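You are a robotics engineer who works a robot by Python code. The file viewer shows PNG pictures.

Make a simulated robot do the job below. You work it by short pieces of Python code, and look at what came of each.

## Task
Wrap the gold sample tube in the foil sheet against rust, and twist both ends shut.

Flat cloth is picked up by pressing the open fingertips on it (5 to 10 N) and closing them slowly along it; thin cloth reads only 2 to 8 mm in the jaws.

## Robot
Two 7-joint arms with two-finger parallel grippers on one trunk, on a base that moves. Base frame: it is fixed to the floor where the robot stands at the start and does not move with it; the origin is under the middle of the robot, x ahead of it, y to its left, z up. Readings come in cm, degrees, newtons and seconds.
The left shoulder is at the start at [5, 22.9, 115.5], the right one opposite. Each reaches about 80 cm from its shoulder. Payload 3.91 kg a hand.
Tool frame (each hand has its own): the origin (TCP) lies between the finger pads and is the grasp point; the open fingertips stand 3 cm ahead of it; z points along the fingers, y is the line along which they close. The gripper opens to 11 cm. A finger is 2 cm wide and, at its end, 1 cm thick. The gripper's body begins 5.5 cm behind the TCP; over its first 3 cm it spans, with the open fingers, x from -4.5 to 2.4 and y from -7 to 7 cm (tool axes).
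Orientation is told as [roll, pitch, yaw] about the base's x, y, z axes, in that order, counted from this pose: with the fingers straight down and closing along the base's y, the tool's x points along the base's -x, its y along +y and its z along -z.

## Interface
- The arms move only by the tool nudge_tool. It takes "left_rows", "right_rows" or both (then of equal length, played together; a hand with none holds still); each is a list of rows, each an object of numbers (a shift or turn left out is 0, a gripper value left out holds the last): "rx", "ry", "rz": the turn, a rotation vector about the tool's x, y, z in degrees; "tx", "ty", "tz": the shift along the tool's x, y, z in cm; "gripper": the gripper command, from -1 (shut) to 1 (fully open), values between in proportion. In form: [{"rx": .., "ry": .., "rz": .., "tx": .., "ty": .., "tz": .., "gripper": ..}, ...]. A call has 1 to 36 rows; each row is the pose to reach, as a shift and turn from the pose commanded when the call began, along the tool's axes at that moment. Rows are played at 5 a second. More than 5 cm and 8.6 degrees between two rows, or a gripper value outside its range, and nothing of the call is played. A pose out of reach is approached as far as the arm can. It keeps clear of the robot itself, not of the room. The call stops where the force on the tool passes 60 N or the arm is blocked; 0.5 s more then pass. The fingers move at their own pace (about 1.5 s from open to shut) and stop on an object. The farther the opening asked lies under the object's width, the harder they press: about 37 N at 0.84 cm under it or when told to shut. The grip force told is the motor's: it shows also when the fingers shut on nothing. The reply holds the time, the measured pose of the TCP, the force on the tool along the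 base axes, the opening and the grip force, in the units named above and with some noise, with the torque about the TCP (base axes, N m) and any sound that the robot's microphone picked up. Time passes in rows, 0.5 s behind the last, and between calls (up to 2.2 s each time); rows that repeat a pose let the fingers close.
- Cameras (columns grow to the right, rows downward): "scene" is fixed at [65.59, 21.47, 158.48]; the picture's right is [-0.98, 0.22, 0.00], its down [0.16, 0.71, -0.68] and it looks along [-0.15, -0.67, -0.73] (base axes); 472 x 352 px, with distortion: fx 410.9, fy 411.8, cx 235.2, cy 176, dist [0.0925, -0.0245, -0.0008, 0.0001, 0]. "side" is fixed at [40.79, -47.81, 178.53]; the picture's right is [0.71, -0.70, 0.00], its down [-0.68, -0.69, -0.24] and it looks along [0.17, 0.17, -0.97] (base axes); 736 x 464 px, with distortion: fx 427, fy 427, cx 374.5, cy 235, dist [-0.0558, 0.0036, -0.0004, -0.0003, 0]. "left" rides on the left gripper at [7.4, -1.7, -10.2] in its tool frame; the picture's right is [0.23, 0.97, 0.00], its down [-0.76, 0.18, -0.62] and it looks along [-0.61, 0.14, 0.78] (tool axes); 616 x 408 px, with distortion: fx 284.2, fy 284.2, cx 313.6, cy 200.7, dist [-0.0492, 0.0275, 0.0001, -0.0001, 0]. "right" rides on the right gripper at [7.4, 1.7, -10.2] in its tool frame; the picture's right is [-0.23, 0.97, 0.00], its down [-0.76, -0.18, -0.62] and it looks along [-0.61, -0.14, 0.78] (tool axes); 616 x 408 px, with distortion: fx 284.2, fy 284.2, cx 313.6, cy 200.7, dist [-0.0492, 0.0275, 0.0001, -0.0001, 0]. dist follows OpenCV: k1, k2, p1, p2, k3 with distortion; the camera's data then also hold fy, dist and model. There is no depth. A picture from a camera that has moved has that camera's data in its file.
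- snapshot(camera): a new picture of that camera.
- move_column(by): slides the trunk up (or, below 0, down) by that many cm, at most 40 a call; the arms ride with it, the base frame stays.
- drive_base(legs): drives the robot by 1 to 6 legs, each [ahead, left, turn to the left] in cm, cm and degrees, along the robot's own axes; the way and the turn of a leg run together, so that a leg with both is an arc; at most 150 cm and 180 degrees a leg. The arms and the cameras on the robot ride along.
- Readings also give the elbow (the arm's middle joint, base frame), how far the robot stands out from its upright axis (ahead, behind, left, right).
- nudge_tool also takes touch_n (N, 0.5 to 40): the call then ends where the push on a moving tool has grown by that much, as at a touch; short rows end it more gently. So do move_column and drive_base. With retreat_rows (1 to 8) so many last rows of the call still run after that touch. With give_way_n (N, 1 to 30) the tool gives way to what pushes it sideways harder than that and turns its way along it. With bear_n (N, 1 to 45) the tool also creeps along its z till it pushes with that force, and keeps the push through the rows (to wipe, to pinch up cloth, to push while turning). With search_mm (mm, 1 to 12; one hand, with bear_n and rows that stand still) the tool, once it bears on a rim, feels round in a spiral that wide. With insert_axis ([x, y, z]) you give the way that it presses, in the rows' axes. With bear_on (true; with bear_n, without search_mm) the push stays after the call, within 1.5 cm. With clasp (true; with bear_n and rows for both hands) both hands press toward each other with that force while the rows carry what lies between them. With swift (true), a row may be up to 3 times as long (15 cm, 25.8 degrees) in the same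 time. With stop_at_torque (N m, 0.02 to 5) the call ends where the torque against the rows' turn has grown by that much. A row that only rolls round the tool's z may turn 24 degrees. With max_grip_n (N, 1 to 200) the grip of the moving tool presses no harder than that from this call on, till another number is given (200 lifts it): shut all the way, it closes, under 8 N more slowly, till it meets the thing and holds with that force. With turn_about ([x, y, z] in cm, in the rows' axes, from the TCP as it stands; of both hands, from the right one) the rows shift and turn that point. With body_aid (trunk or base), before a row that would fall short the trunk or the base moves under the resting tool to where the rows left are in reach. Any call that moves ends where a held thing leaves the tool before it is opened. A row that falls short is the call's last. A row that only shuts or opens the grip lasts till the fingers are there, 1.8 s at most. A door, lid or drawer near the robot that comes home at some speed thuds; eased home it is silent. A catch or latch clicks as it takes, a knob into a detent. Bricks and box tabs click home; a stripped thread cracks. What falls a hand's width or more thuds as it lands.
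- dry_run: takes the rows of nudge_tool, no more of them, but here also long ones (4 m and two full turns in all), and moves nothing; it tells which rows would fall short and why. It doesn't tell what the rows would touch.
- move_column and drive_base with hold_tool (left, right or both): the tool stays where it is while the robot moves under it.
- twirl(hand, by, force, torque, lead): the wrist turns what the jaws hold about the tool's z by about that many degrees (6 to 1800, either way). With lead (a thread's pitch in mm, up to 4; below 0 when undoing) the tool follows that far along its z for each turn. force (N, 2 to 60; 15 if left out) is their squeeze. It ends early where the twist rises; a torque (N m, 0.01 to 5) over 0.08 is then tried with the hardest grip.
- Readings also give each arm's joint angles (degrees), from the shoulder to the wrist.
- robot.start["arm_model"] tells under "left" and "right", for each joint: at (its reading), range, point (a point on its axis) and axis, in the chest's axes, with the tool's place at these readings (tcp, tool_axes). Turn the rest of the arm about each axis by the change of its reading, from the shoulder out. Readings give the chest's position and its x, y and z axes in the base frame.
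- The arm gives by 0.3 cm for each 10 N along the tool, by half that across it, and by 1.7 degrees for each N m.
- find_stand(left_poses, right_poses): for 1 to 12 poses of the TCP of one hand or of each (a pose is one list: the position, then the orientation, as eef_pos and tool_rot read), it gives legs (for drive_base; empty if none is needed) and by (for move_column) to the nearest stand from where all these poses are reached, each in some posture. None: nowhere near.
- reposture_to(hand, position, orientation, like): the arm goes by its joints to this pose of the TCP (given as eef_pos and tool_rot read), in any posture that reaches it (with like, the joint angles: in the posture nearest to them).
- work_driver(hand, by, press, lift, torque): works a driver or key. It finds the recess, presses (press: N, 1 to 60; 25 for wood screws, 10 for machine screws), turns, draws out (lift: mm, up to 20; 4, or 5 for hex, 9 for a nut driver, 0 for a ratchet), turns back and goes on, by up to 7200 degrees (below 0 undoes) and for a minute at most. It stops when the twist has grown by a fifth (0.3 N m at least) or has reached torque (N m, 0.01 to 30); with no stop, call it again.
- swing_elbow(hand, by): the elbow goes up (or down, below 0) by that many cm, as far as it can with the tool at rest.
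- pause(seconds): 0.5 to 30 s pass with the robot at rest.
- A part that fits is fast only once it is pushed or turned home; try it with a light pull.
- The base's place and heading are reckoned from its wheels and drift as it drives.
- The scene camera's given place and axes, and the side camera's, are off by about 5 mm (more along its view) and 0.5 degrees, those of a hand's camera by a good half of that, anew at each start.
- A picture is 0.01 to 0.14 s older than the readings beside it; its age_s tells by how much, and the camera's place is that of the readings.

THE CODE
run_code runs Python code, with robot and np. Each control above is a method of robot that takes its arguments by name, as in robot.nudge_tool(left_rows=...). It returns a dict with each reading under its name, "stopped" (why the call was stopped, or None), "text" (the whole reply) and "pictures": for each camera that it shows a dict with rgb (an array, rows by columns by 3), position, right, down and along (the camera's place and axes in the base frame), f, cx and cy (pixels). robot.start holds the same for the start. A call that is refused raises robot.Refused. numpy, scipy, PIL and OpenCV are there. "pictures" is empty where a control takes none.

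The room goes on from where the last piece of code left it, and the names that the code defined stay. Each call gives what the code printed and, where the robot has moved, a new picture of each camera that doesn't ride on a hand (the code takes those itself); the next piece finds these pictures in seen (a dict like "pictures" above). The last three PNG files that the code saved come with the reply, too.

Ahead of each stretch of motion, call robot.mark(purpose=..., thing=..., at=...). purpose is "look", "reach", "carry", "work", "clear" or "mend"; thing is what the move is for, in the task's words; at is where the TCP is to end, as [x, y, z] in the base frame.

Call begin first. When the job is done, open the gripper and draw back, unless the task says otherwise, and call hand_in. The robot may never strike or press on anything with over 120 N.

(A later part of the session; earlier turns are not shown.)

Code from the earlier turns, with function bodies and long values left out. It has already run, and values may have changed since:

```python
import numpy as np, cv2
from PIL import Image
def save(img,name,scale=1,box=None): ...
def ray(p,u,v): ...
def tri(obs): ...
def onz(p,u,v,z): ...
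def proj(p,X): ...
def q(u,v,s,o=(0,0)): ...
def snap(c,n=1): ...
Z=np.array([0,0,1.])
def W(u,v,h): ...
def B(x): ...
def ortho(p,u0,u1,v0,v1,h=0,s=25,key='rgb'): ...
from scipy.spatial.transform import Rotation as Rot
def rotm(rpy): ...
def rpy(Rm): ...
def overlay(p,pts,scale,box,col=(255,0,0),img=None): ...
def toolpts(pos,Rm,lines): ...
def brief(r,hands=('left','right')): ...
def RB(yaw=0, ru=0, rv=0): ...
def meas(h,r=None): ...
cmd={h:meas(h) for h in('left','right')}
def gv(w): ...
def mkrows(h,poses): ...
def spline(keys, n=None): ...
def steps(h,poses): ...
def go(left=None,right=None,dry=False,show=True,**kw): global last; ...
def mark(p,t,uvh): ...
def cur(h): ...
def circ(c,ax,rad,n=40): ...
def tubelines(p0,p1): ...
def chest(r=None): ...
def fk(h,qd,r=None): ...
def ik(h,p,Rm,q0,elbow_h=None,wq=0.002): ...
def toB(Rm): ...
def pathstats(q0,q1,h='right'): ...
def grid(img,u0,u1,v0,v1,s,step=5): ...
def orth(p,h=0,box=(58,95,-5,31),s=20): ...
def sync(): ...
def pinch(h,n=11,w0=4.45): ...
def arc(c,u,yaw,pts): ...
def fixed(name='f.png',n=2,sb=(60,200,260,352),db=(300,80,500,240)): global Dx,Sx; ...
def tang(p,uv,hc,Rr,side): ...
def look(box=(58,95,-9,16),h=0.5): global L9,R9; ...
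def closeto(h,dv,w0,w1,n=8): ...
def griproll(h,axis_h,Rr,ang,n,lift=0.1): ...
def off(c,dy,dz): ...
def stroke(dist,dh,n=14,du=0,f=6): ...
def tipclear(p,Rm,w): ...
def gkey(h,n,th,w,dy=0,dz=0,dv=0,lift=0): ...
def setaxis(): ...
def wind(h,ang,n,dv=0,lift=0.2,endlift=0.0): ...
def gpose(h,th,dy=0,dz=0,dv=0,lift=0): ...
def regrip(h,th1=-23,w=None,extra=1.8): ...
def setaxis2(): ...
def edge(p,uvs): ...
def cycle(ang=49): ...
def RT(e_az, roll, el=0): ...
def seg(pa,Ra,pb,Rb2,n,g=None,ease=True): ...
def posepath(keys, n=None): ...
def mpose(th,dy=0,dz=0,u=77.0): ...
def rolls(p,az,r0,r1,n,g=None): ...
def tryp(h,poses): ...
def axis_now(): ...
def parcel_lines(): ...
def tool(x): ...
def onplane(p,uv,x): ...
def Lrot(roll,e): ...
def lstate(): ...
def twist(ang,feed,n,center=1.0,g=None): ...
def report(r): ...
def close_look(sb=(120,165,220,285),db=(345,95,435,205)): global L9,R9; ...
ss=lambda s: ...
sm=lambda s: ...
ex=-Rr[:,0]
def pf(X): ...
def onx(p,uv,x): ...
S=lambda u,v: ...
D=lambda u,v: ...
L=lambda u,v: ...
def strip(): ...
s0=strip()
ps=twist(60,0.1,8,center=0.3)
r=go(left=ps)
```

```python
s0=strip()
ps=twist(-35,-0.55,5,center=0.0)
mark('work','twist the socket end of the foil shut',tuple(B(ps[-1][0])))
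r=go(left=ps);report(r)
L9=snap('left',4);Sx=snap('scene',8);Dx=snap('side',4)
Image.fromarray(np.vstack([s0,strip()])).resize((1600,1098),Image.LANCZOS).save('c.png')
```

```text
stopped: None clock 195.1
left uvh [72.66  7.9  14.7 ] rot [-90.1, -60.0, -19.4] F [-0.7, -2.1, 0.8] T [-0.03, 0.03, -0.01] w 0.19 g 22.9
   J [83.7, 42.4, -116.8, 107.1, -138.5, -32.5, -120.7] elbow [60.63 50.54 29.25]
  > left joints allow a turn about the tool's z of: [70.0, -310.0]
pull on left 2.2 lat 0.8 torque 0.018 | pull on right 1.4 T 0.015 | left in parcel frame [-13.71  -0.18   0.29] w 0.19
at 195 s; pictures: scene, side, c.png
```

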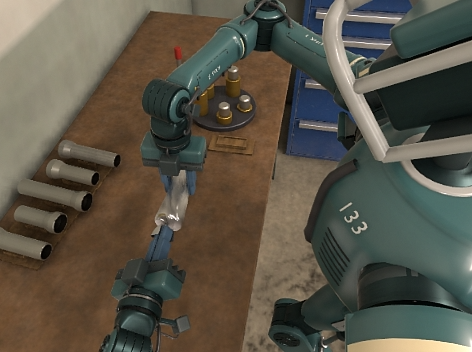

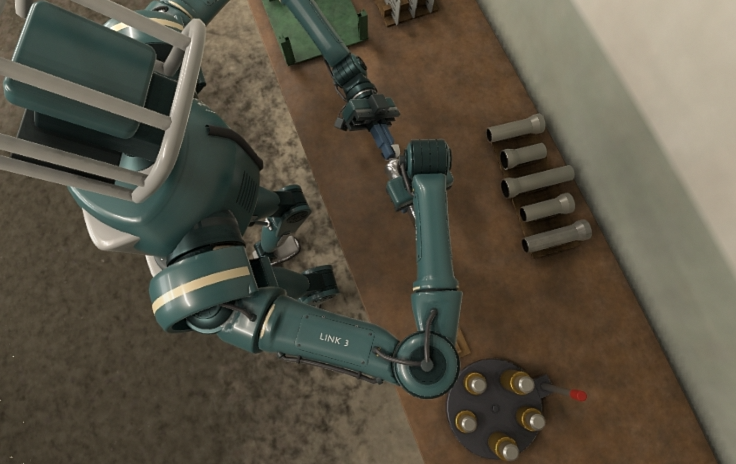

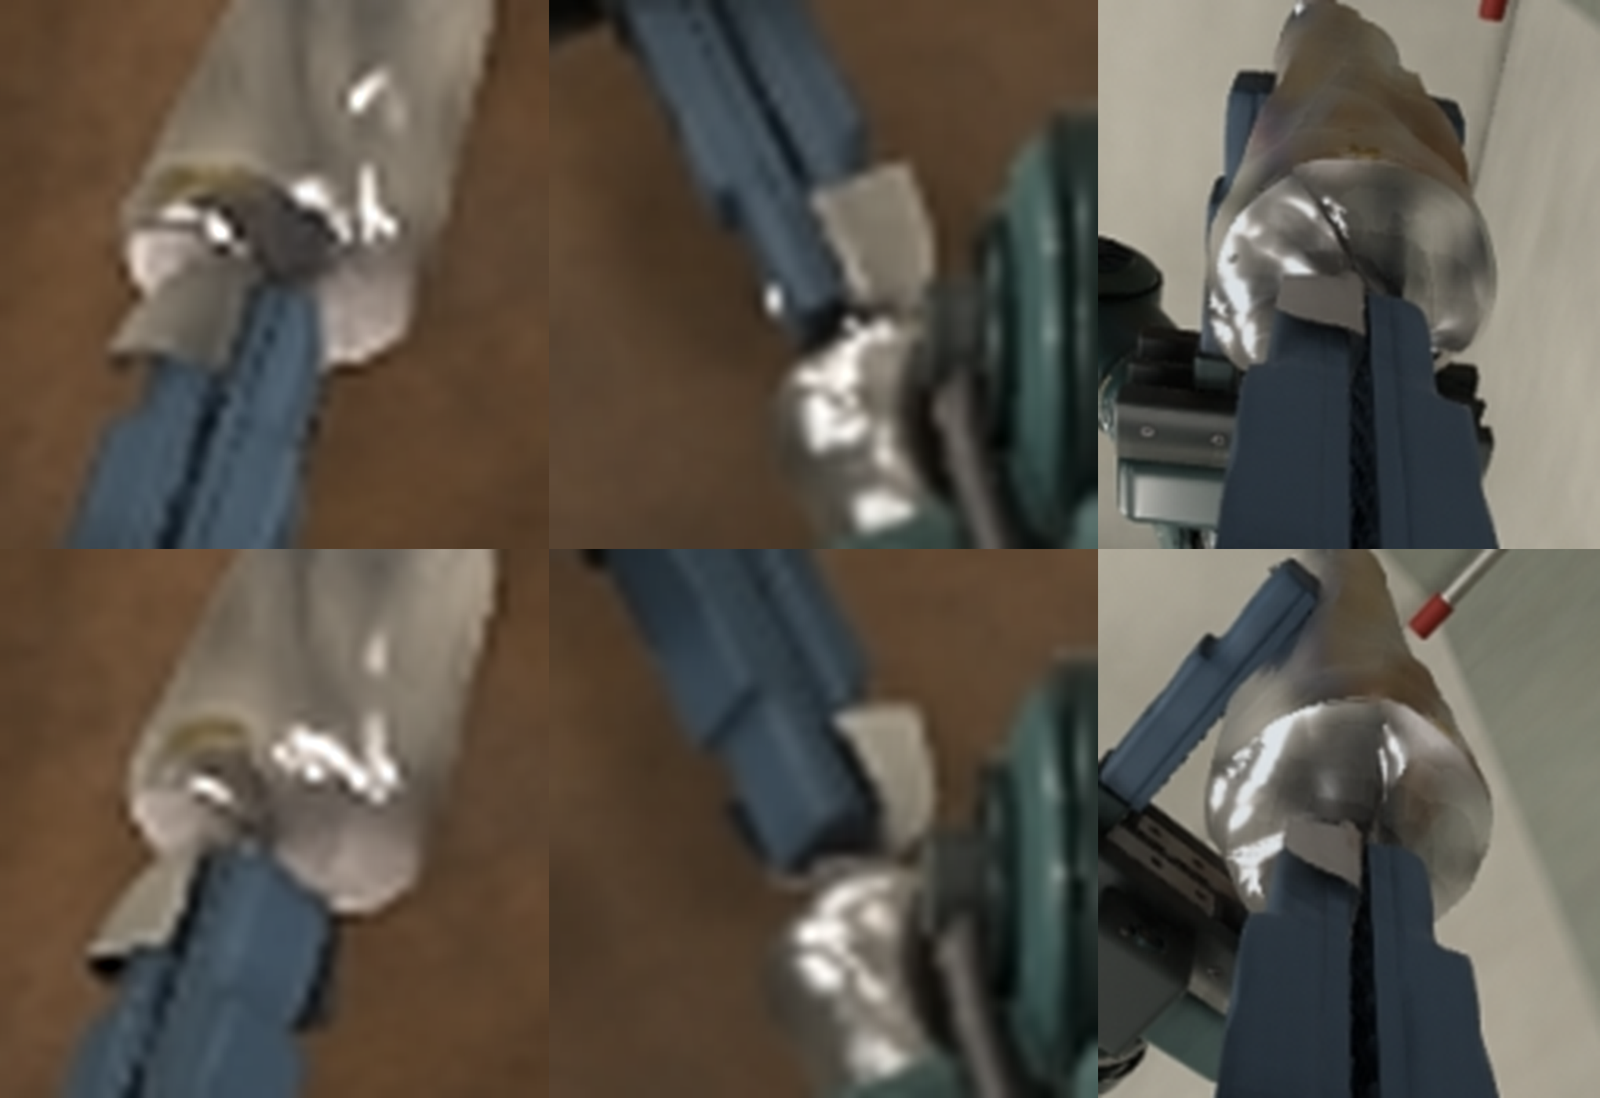

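```python
p0,Rm=cmd['left']
ps=[(p0,Rm,gv(1.1))]
n=12
for i in range(1,n+1):
    s=i/n
    ps.append((p0+ex*6.0*sm(s),Rm@Rot.from_euler('z',-45*sm((s-0.5)/0.5),degrees=True).as_matrix(),gv(1.1+(0 if s<0.5 else (s-0.5)*2*7))))
print(steps('left',ps))
if steps('left',ps)[1]>8.5:
    ps=[ps[0]]+[(p0+ex*6.0*sm(i/n),Rm@Rot.from_euler('z',-30*sm((i/n-0.5)/0.5),degrees=True).as_matrix(),ps[i][2]) for i in range(1,n+1)];print(steps('left',ps))
mark('clear','socket end of the foil',tuple(B(ps[-1][0])))
r=go(left=ps);report(r)
L9=snap('left',10);Sx=snap('scene',12);Dx=snap('side',8)
Image.fromarray(np.hstack([overlay(Sx,[],16,(143,200,193,250)),overlay(Dx,[],16,(365,130,415,180))])).save('b.png')
save(L9['rgb'],'l.png',8,(250,30,380,170))
```

```text
(np.float64(0.74), np.float64(10.83))
(np.float64(0.74), np.float64(7.22))
stopped: None clock 198.4
left uvh [72.47 13.75 14.83] rot [-89.9, -30.3, -19.9] F [0.1, 0.1, 0.8] T [0.01, 0.01, 0.0] w 8.09 g 0.0
   J [94.3, 48.0, -130.7, 108.4, -137.6, -42.6, -91.0] elbow [58.61 52.95 32.95]
  > left joints allow a turn about the tool's z of: [100.0, -270.0]
pull on left -0.1 lat 0.8 torque 0.013 | pull on right 0.3 T 0.016 | left in parcel frame [-19.74  -0.21   0.35] w 8.09
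at 198 s; pictures: scene, side, b.png, l.png
```

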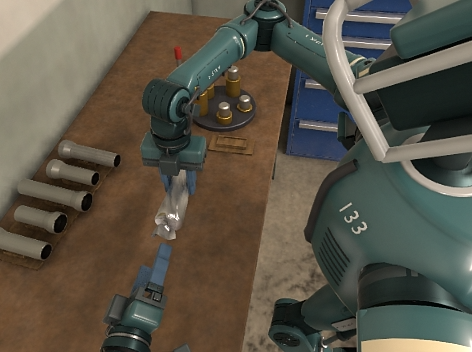

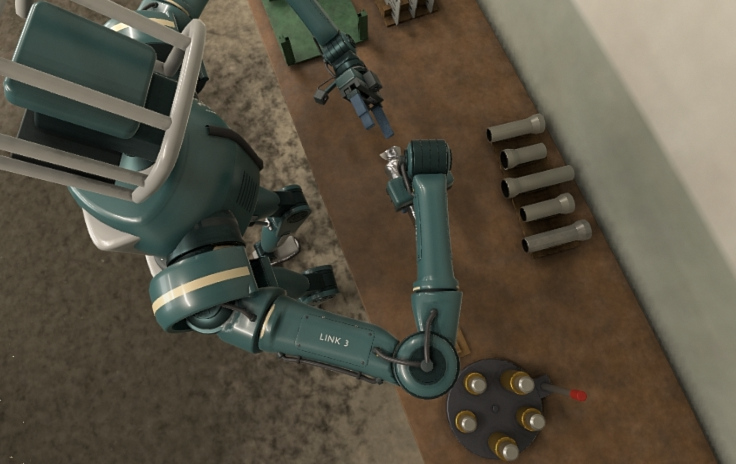

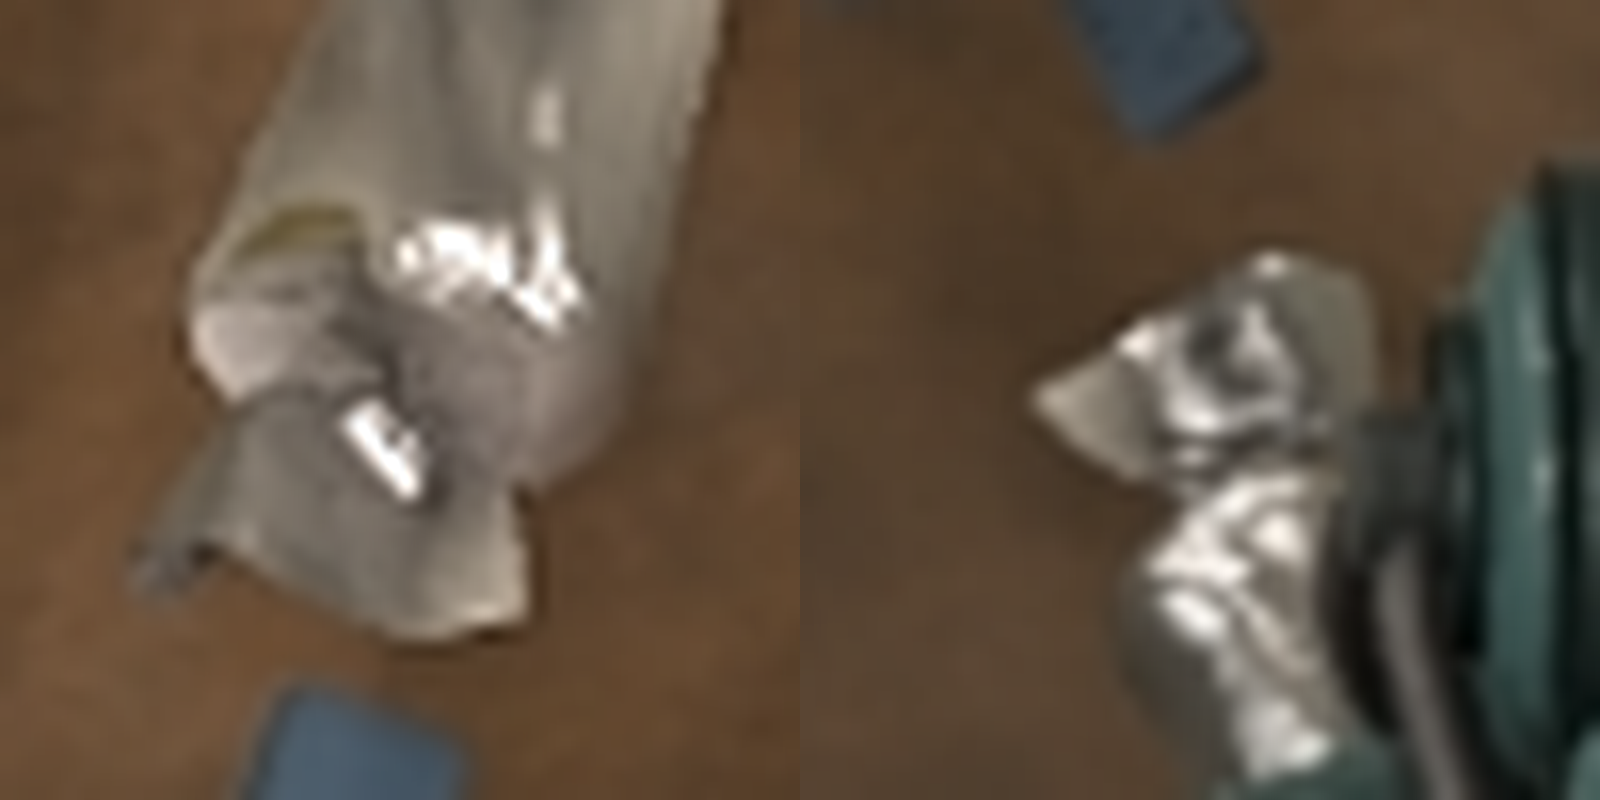

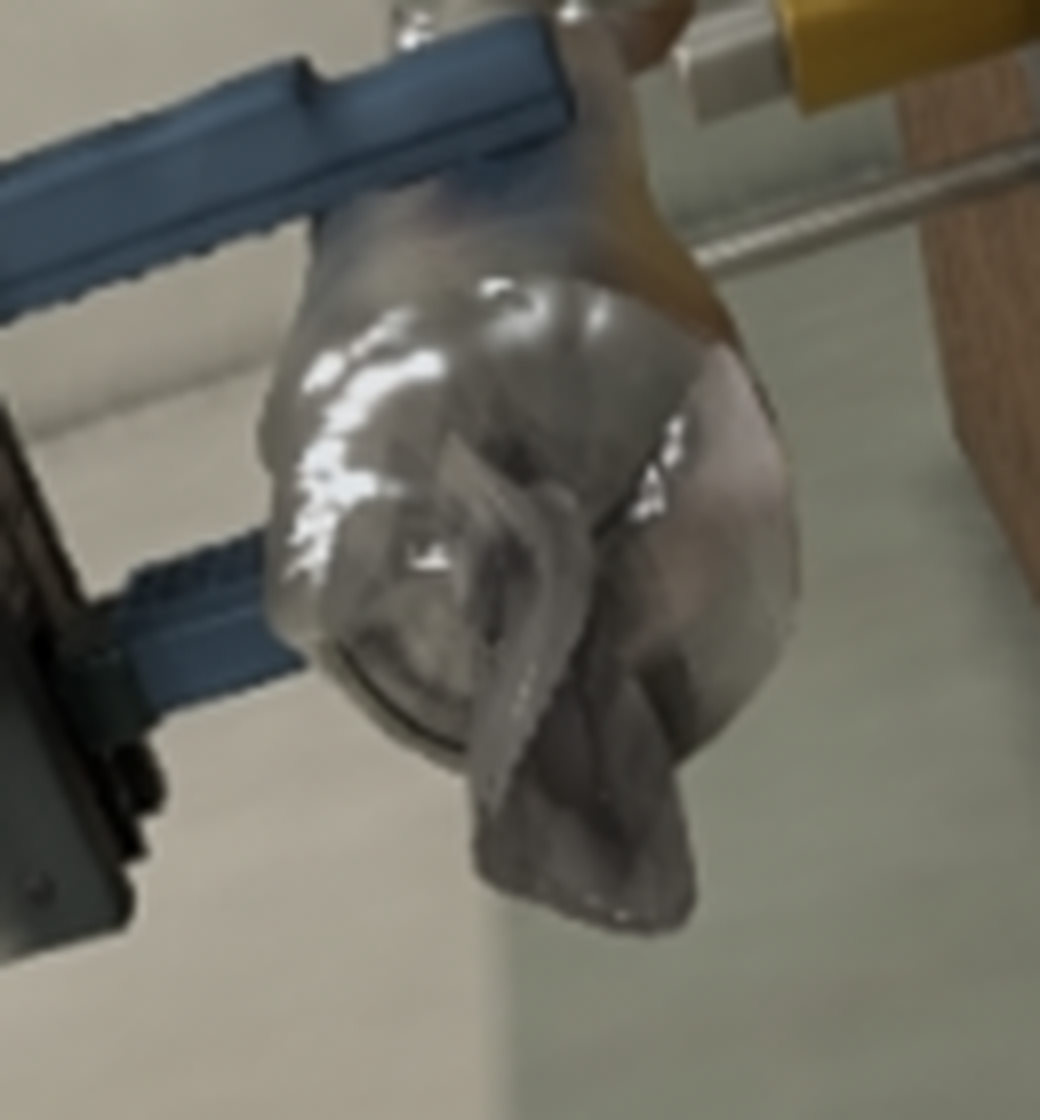

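```python
pl,Rl=cmd['left'];pr,Rr0=cmd['right']
print(cur('right'))
n=18
Rg=Lrot(0,ex)
pg=pl+ex*6+Z*4
rv=Rot.from_matrix(Rl.T@Rg).as_rotvec();print(np.degrees(rv))
Lp=[];Rp=[]
prg=W(*B(pr)[:2],5.2)
for i in range(1,n+1):
    s=i/n;b=0.55*s+0.45*sm(s)
    Lp.append((pl+(pg-pl)*sm(s),Rl@Rot.from_rotvec(rv*b).as_matrix(),gv(8+2.5*s)))
    Rp.append((pr+(prg-pr)*sm(s),Rr0,None))
r=go(left=Lp,right=Rp,dry=True)
```

```text
(np.float64(73.29293212270488), np.float64(-5.9271072924803585), np.float64(16.159999999999997), np.float64(93.1010677033965), np.float64(0.2887432888646924), np.float64(0.2159336525944589))
[  -0.    0. -120.]
{'left': (np.float64(0.6), np.float64(8.15)), 'right': (np.float64(0.91), 0)}
every row is in reach
at 198 s; pictures: scene, side
```

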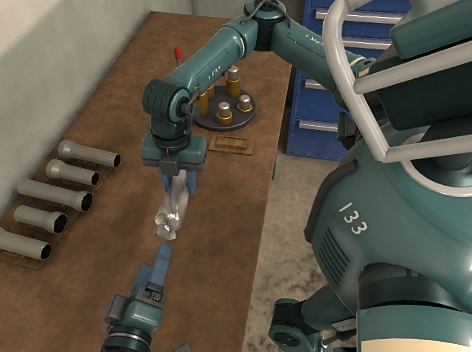

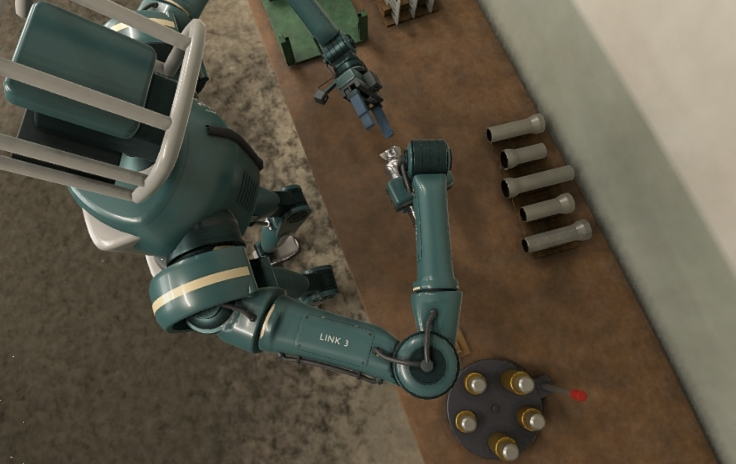

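```python
uu,vv,_=B(pr)
mark('carry','wrapped tube',(uu,vv,3.7))
r=go(left=Lp,right=Rp)
if not r['stopped']:
    p0,Rm=cmd['right']
    r=go(right=[(p0-Z*0.25*i,Rm,None) for i in range(1,8)],touch_n=2.2)
L9=snap('left',4);R9=snap('right',2);fixed(sb=(120,165,240,305),db=(335,75,455,235))
Image.fromarray(np.hstack([L9['rgb'],R9['rgb']])).resize((1848,612),Image.LANCZOS).save('l.png')
```

```text
stopped: None clock 202.5
left uvh [72.22 19.86 18.73] rot [1.9, 89.8, 72.0] F [0.8, -0.1, 0.2] T [0.0, -0.01, 0.0] w 10.54 g 0.1
   J [104.5, 58.2, -136.5, 110.9, -147.4, -48.0, 40.6] elbow [53.96 56.58 35.81]
right uvh [73.29 -5.95  5.28] rot [0.4, -0.3, 70.2] F [-0.5, -0.1, -3.5] T [-0.02, 0.01, -0.01] w 3.66 g 23.1
   J [85.0, 39.8, -100.2, 109.2, -97.7, 78.6, 157.6] elbow [ 62.05 -33.1   30.54]
  > left joints allow a turn about the tool's z of: [220.0, -130.0]
  > right joints allow a turn about the tool's z of: [10.0, -330.0]
stopped: None clock 204.2
right uvh [73.26 -5.96  3.75] rot [0.4, -0.3, 70.2] F [-1.0, 0.2, -3.4] T [-0.07, -0.02, 0.0] w 3.66 g 22.8
   J [83.2, 39.4, -101.1, 108.4, -99.6, 77.1, 157.7] elbow [ 61.94 -32.85  29.85]
  > right joints allow a turn about the tool's z of: [10.0, -330.0]
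at 204 s; pictures: scene, side, f.png, l.png
```

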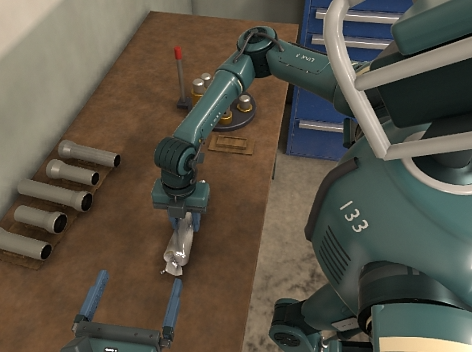

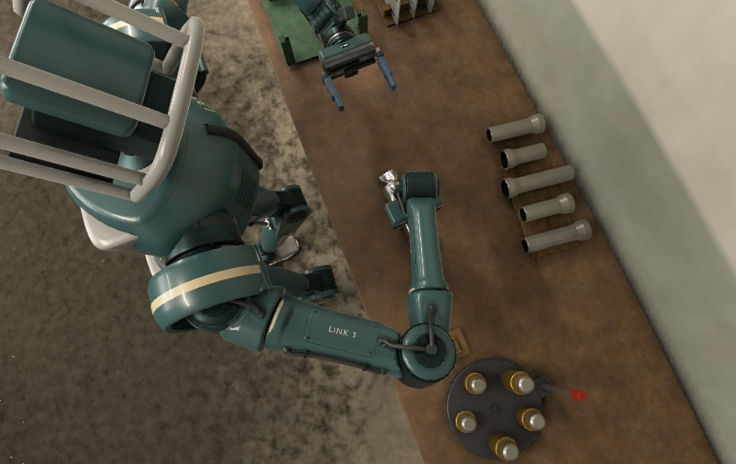

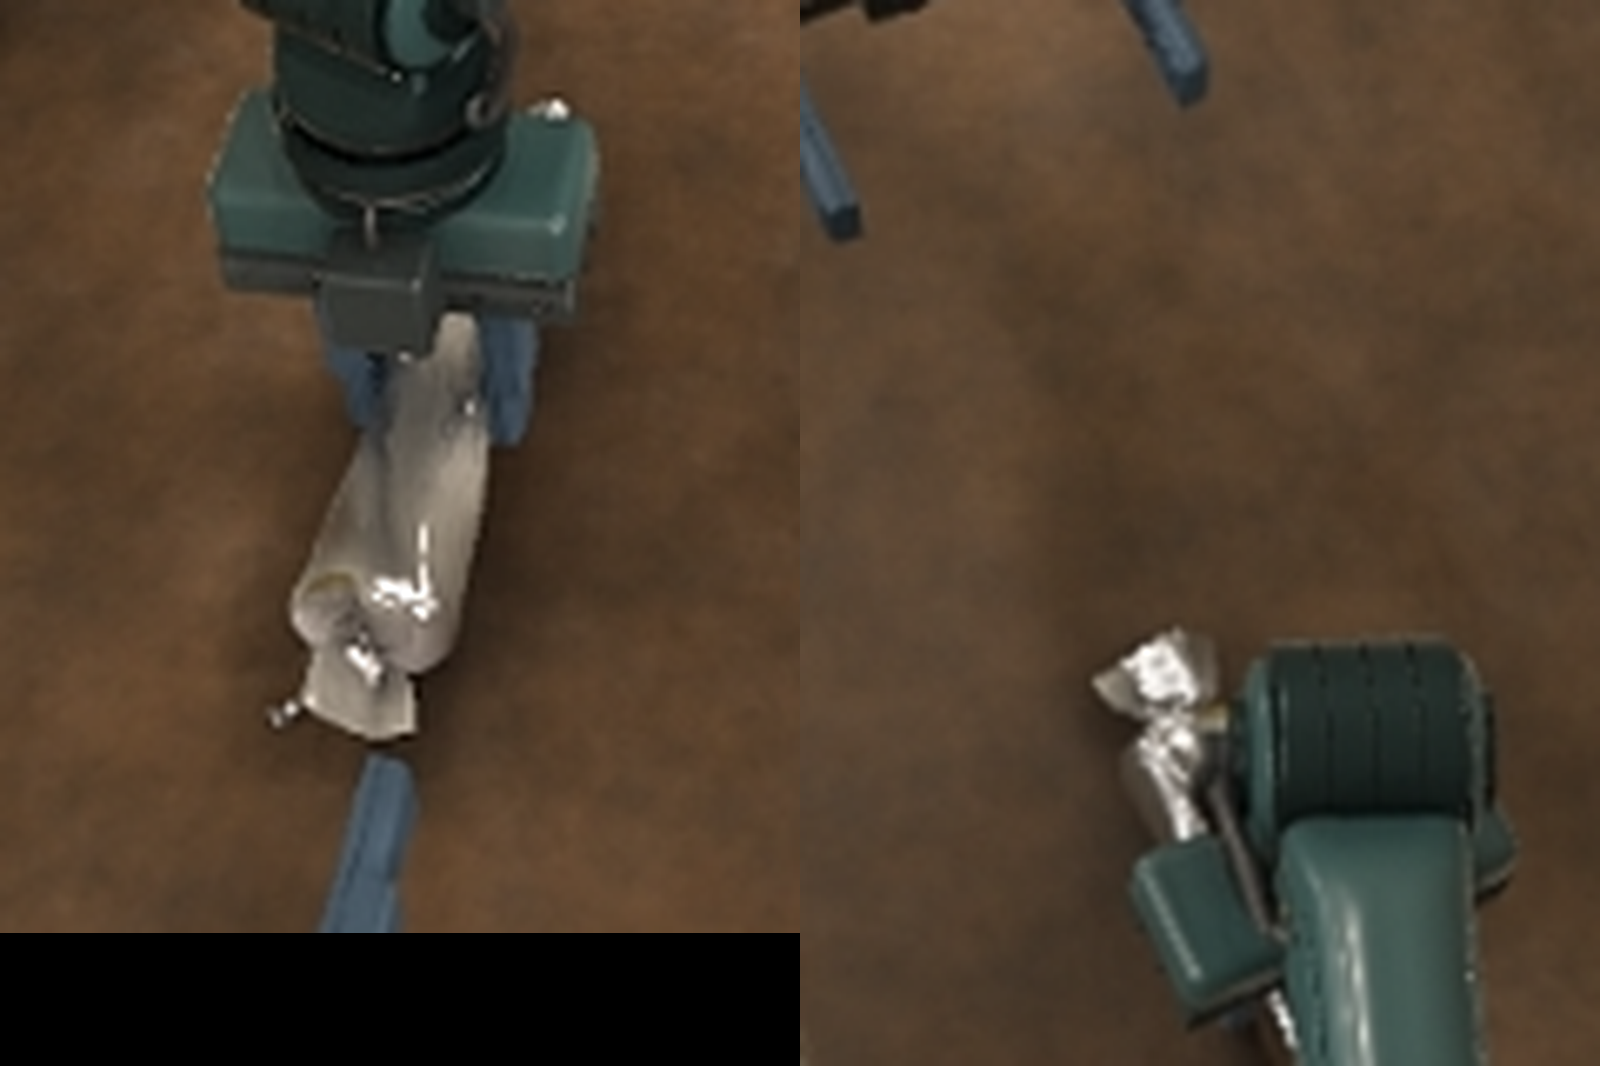

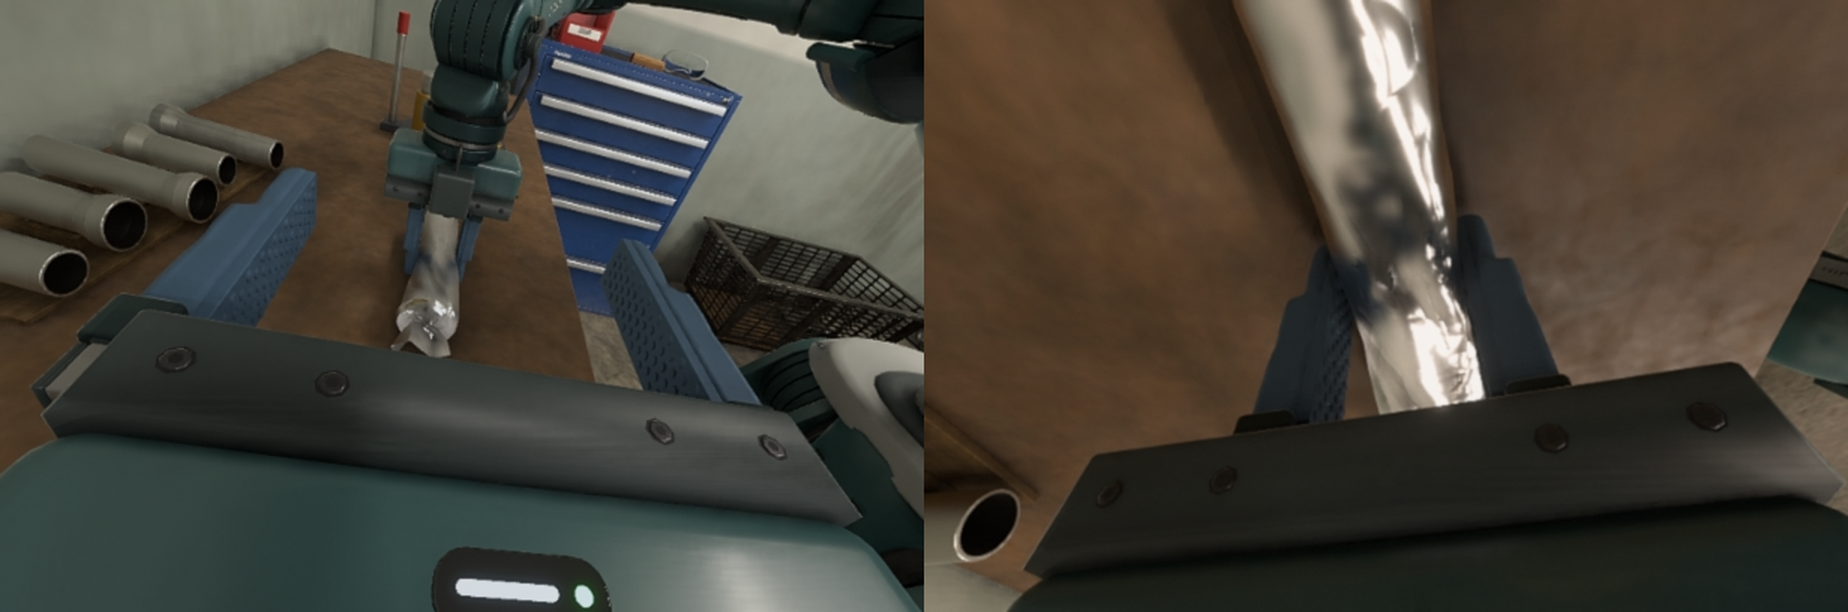

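```python
print(B(cmd['right'][0]))
p0,Rm=cmd['right']
mark('carry','wrapped tube',(uu,vv,3.1))
r=go(right=[(p0-Z*0.12*i,Rm,None) for i in range(1,7)],touch_n=2.0)
```

```text
[73.29 -5.93  3.45]
stopped: stopped in row 5 (right hand): the force on the tool changed by as much as was asked; the commanded pose now lies on the row's line, as far along as the tool got clock 205.8
right uvh [73.2  -6.06  3.27] rot [0.4, -0.4, 70.2] F [0.3, -0.2, -2.0] T [0.07, 0.02, -0.03] w 3.66 g 23.1
   J [82.7, 39.3, -101.2, 108.1, -100.0, 76.7, 157.5] elbow [ 61.9  -32.99  29.47]
  > right joints allow a turn about the tool's z of: [10.0, -330.0]
  > stopped in row 5 (right hand): the force on the tool changed by as much as was asked; the commanded pose now lies on the row's line, as far along as the tool got
at 206 s; pictures: scene, side
```

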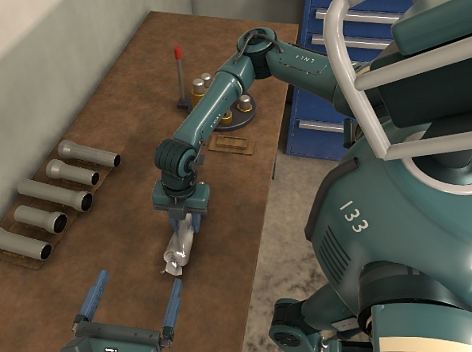

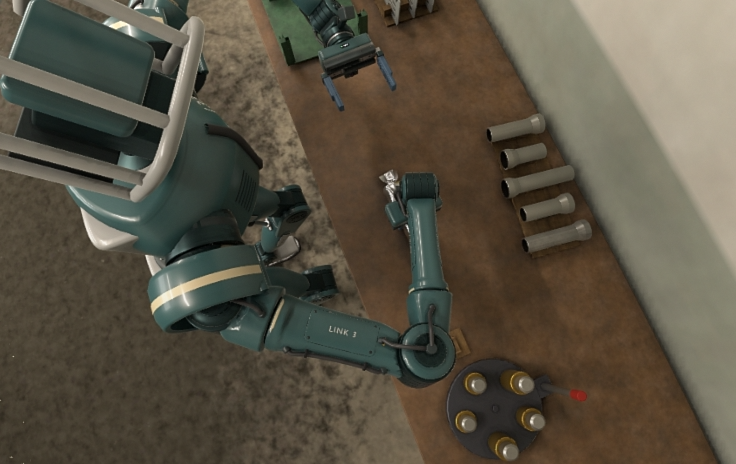

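```python
p0,Rm=cmd['right']
mark('clear','wrapped tube',tuple(B(p0)))
r=go(right=[(p0,Rm,gv(w)) for w in (3.9,4.3,4.8,5.4,6.0,6.6)])
L9=snap('left',4);R9=snap('right',2);fixed(sb=(120,165,240,305),db=(335,135,455,275))
Image.fromarray(np.hstack([L9['rgb'],R9['rgb']])).resize((1848,612),Image.LANCZOS).save('l.png')
```

```text
stopped: None clock 207.3
right uvh [73.16 -6.05  3.27] rot [0.3, -0.4, 70.2] F [0.2, 0.2, 0.1] T [0.02, 0.0, 0.01] w 6.63 g 0.1
   J [82.6, 39.4, -101.1, 108.2, -100.1, 76.6, 157.5] elbow [ 61.9  -32.99  29.47]
  > right joints allow a turn about the tool's z of: [10.0, -330.0]
at 207 s; pictures: scene, side, f.png, l.png
```

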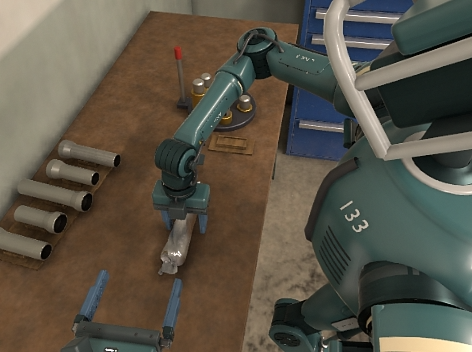

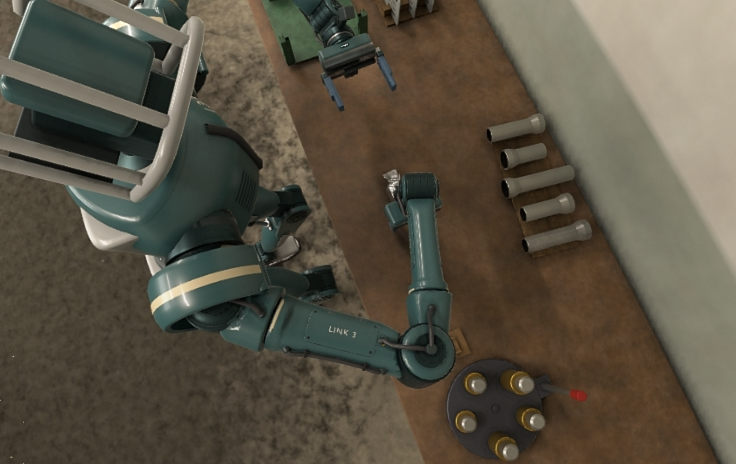

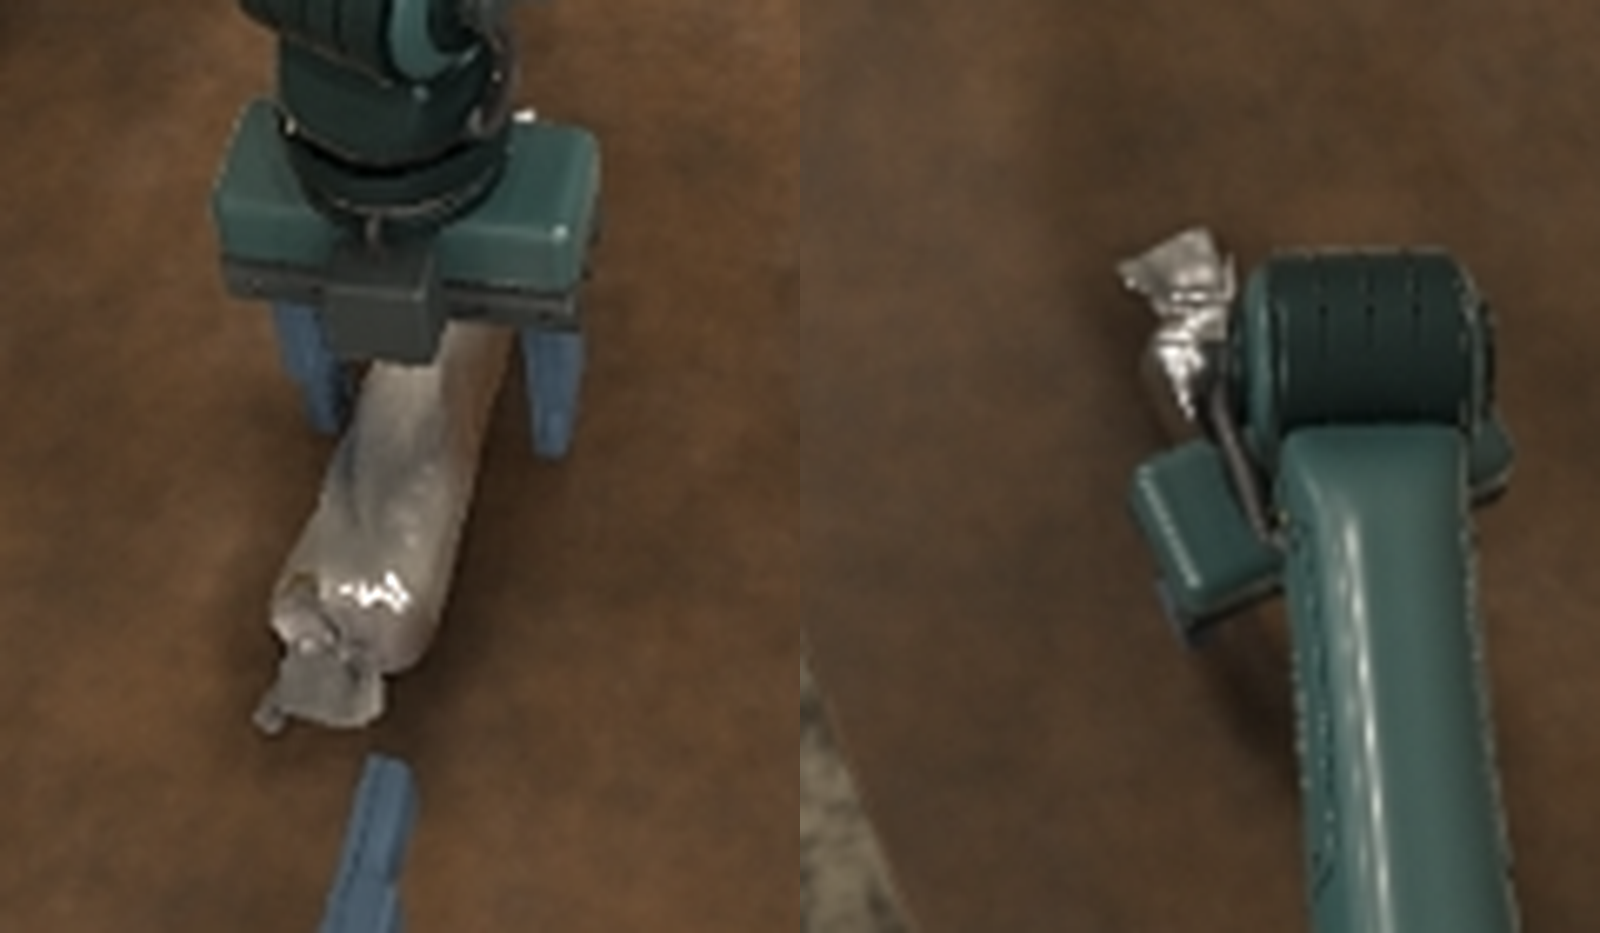

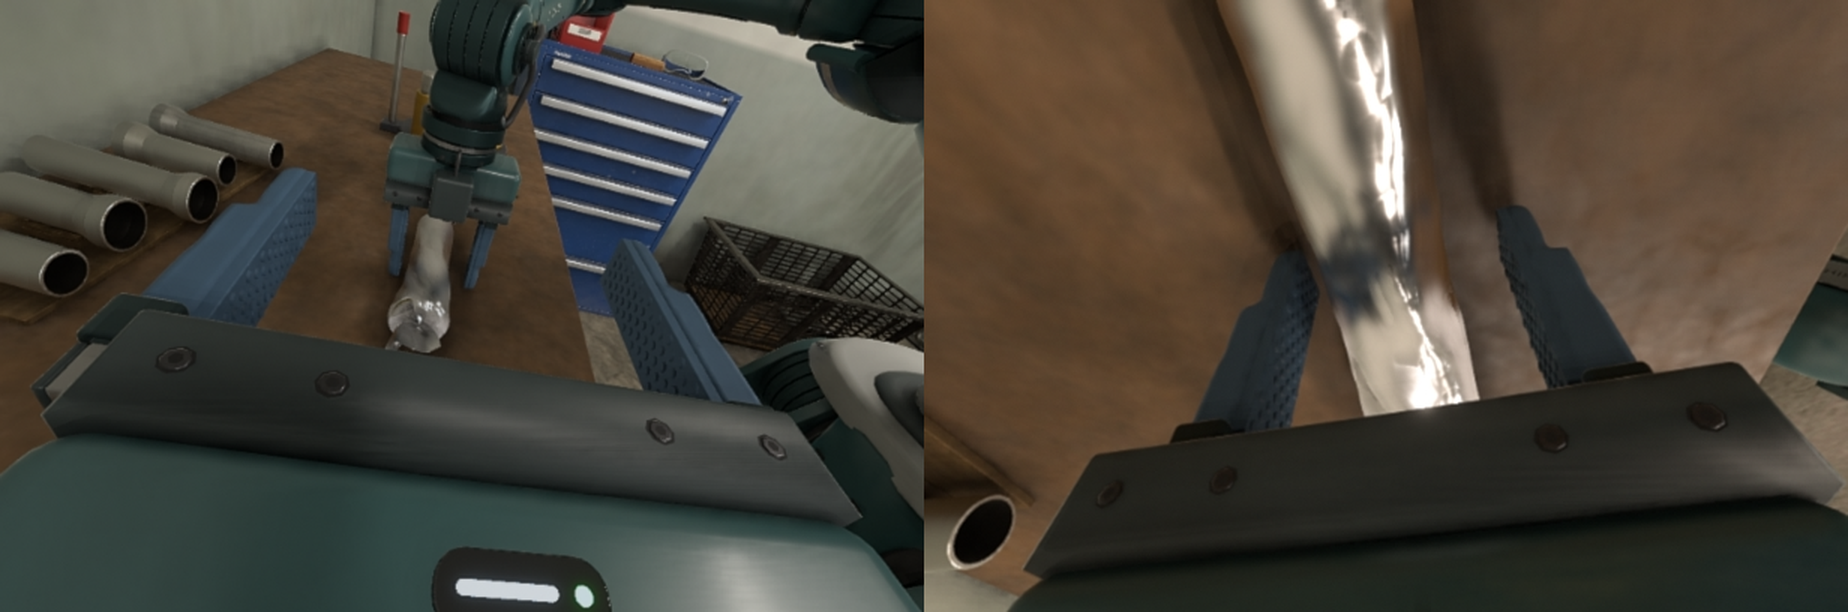

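```python
c=cur('right')
ps=spline([(0,*c,6.6),(4,c[0],c[1],7.5,c[3],0,0,9.5),(8,c[0]-0.6,c[1]-5,13.5,c[3]-3,0,0,10.6),(14,71.5,-23,17,c[3]-10,0,0,10.6)])
print(steps('right',ps));t=tryp('right',ps);print(t)
if t.startswith('every'):
    mark('clear','wrapped tube',(71.5,-23,17))
    r=go(right=ps)
L9=snap('left',6);R9=snap('right',6);Sx=snap('scene',10);Dx=snap('side',10)
Image.fromarray(np.hstack([overlay(Sx,[],8,(145,160,225,290)),overlay(Dx,[],8,(360,155,460,285))])).save('f.png')
Image.fromarray(np.hstack([overlay(L9,[],7,(230,120,340,250)),overlay(R9,[],3.5,(200,60,420,320))])).save('l.png')
```

```text
(np.float64(2.38), np.float64(1.38))
every row is in reach
stopped: None clock 210.6
right uvh [ 71.31 -22.73  16.99] rot [0.1, 0.1, 60.2] F [0.5, -0.2, 0.0] T [0.0, -0.01, -0.02] w 10.65 g 0.1
   J [97.9, 69.8, -92.9, 116.4, -85.5, 93.0, 143.6] elbow [ 49.52 -43.15  34.35]
  > right joints allow a turn about the tool's z of: [20.0, -310.0]
at 211 s; pictures: scene, side, f.png, l.png
```

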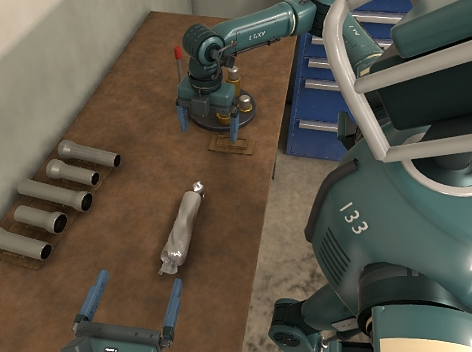

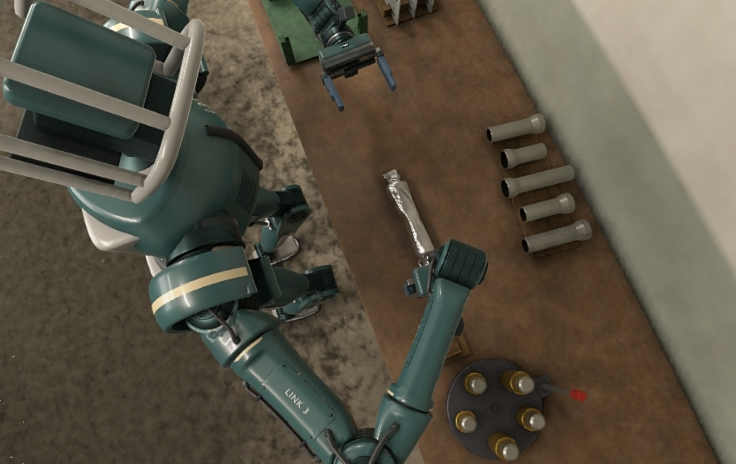

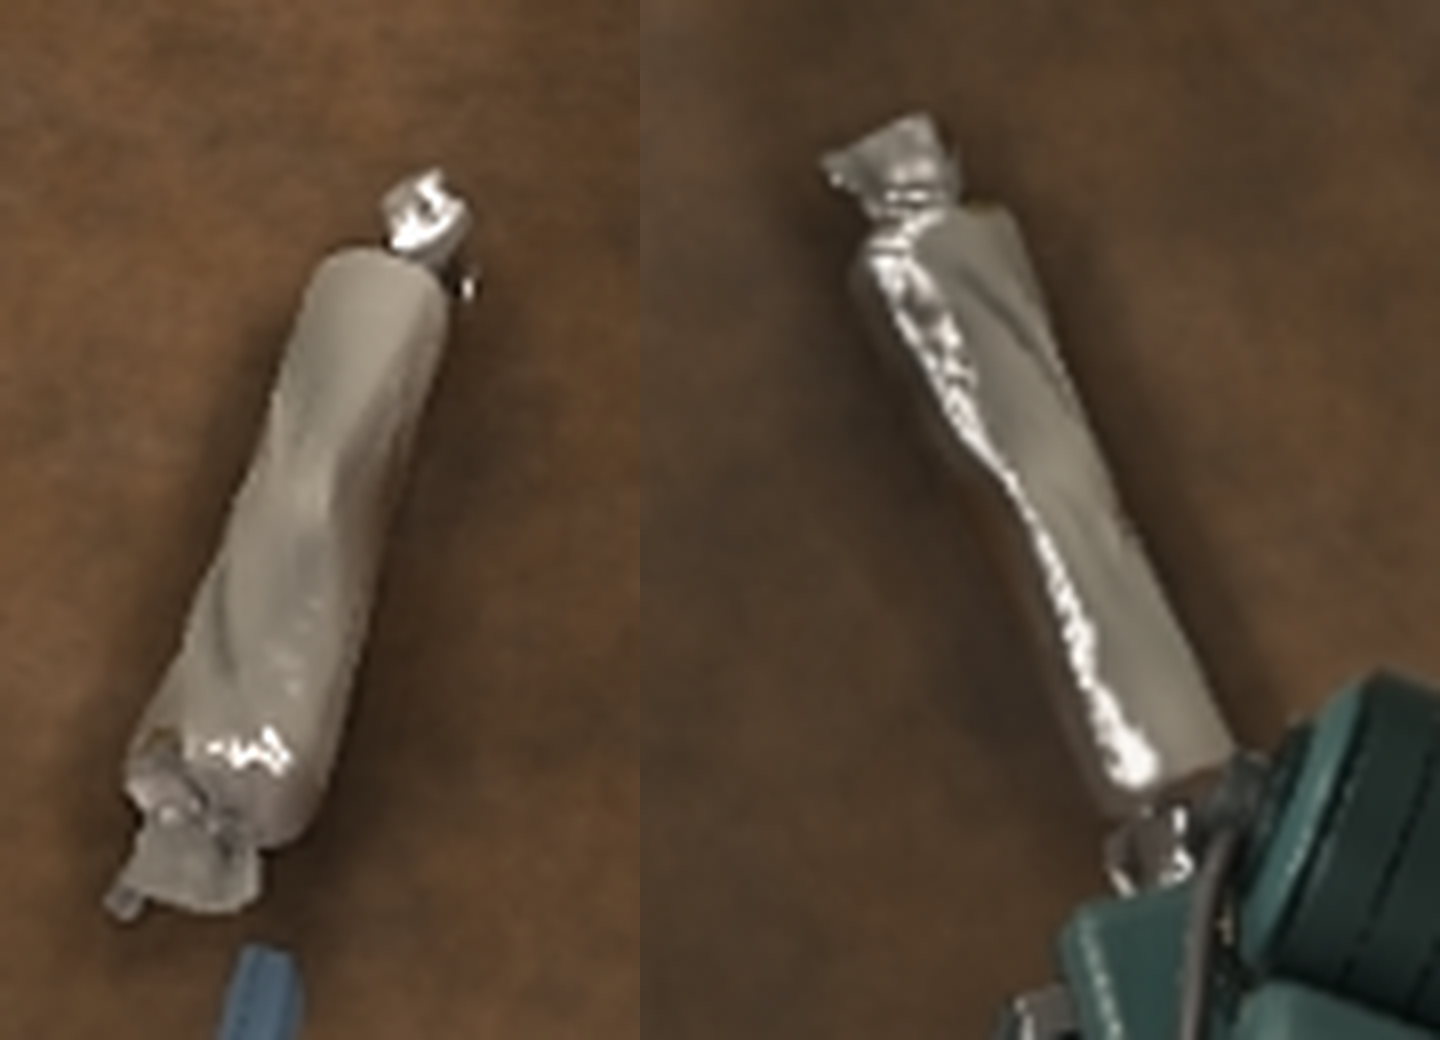

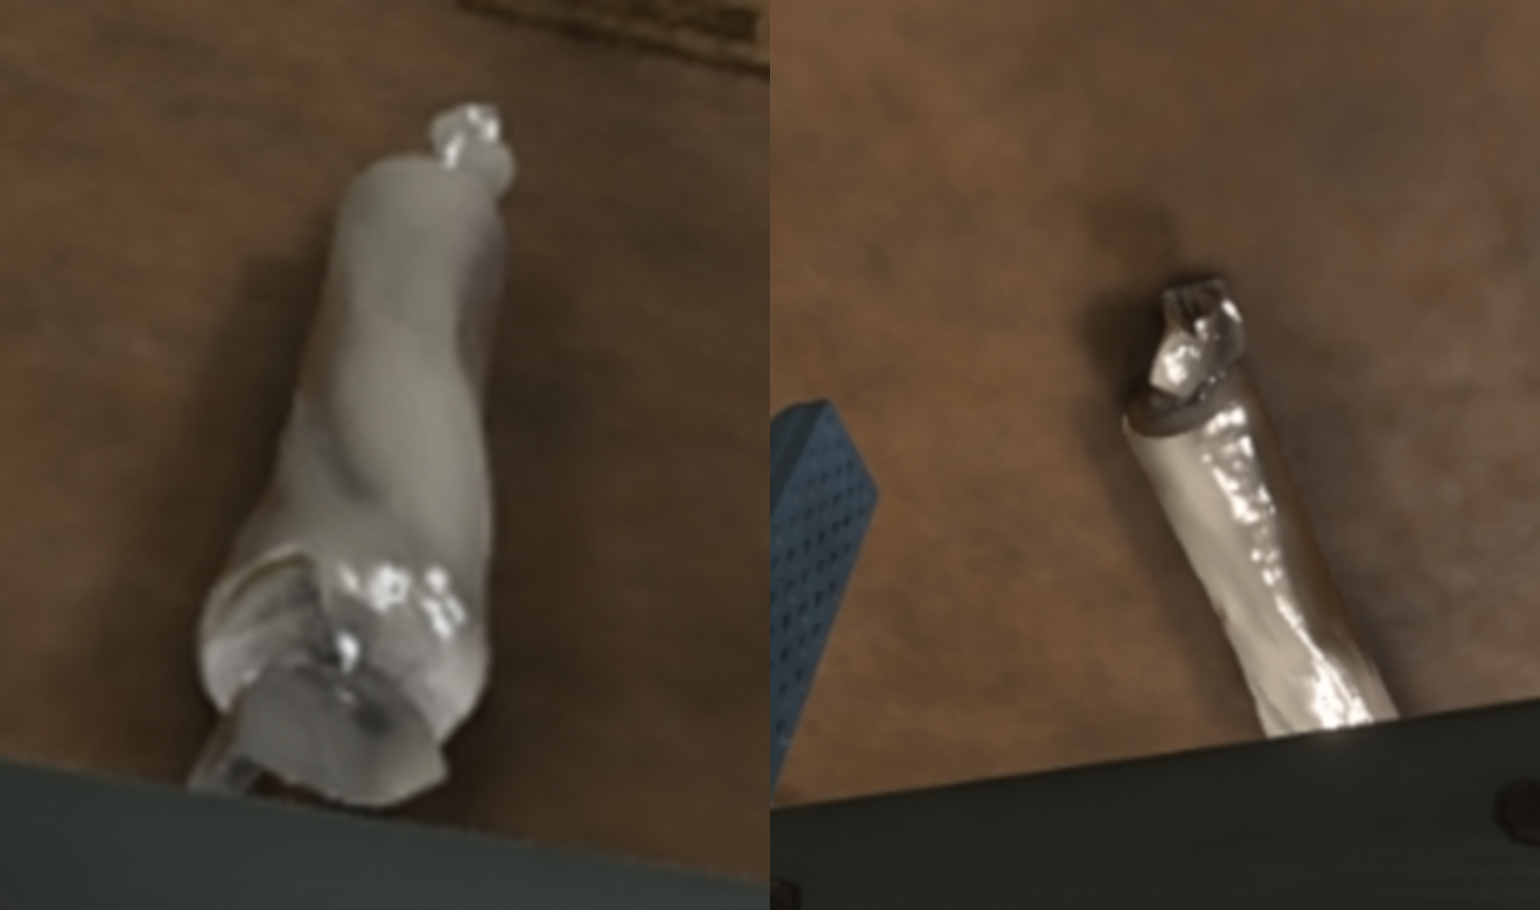

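```python
S0,D0=Sx,Dx
r=robot.pause(seconds=3)
Sx=snap('scene',10);Dx=snap('side',10);R9=snap('right',8);L9=snap('left',8)
d=np.abs(Sx['f32']-S0['f32']).mean(2)[175:280,155:210];print('change on parcel',d.mean().round(2),d.max().round(1))
st=robot.start['pictures']
top=np.hstack([np.array(Image.fromarray(st['scene']['rgb']).resize((622,464))),st['side']['rgb']])
bot=np.hstack([np.array(Image.fromarray(Sx['rgb']).resize((622,464))),Dx['rgb']])
Image.fromarray(np.vstack([top,bot])).save('f.png')
Image.fromarray(np.hstack([overlay(L9,[],14,(250,185,310,245)),overlay(R9,[],12,(285,130,355,200))])).save('l.png')
```

```text
change on parcel 0.41 14.8
at 214 s; pictures: scene, side, f.png, l.png
```

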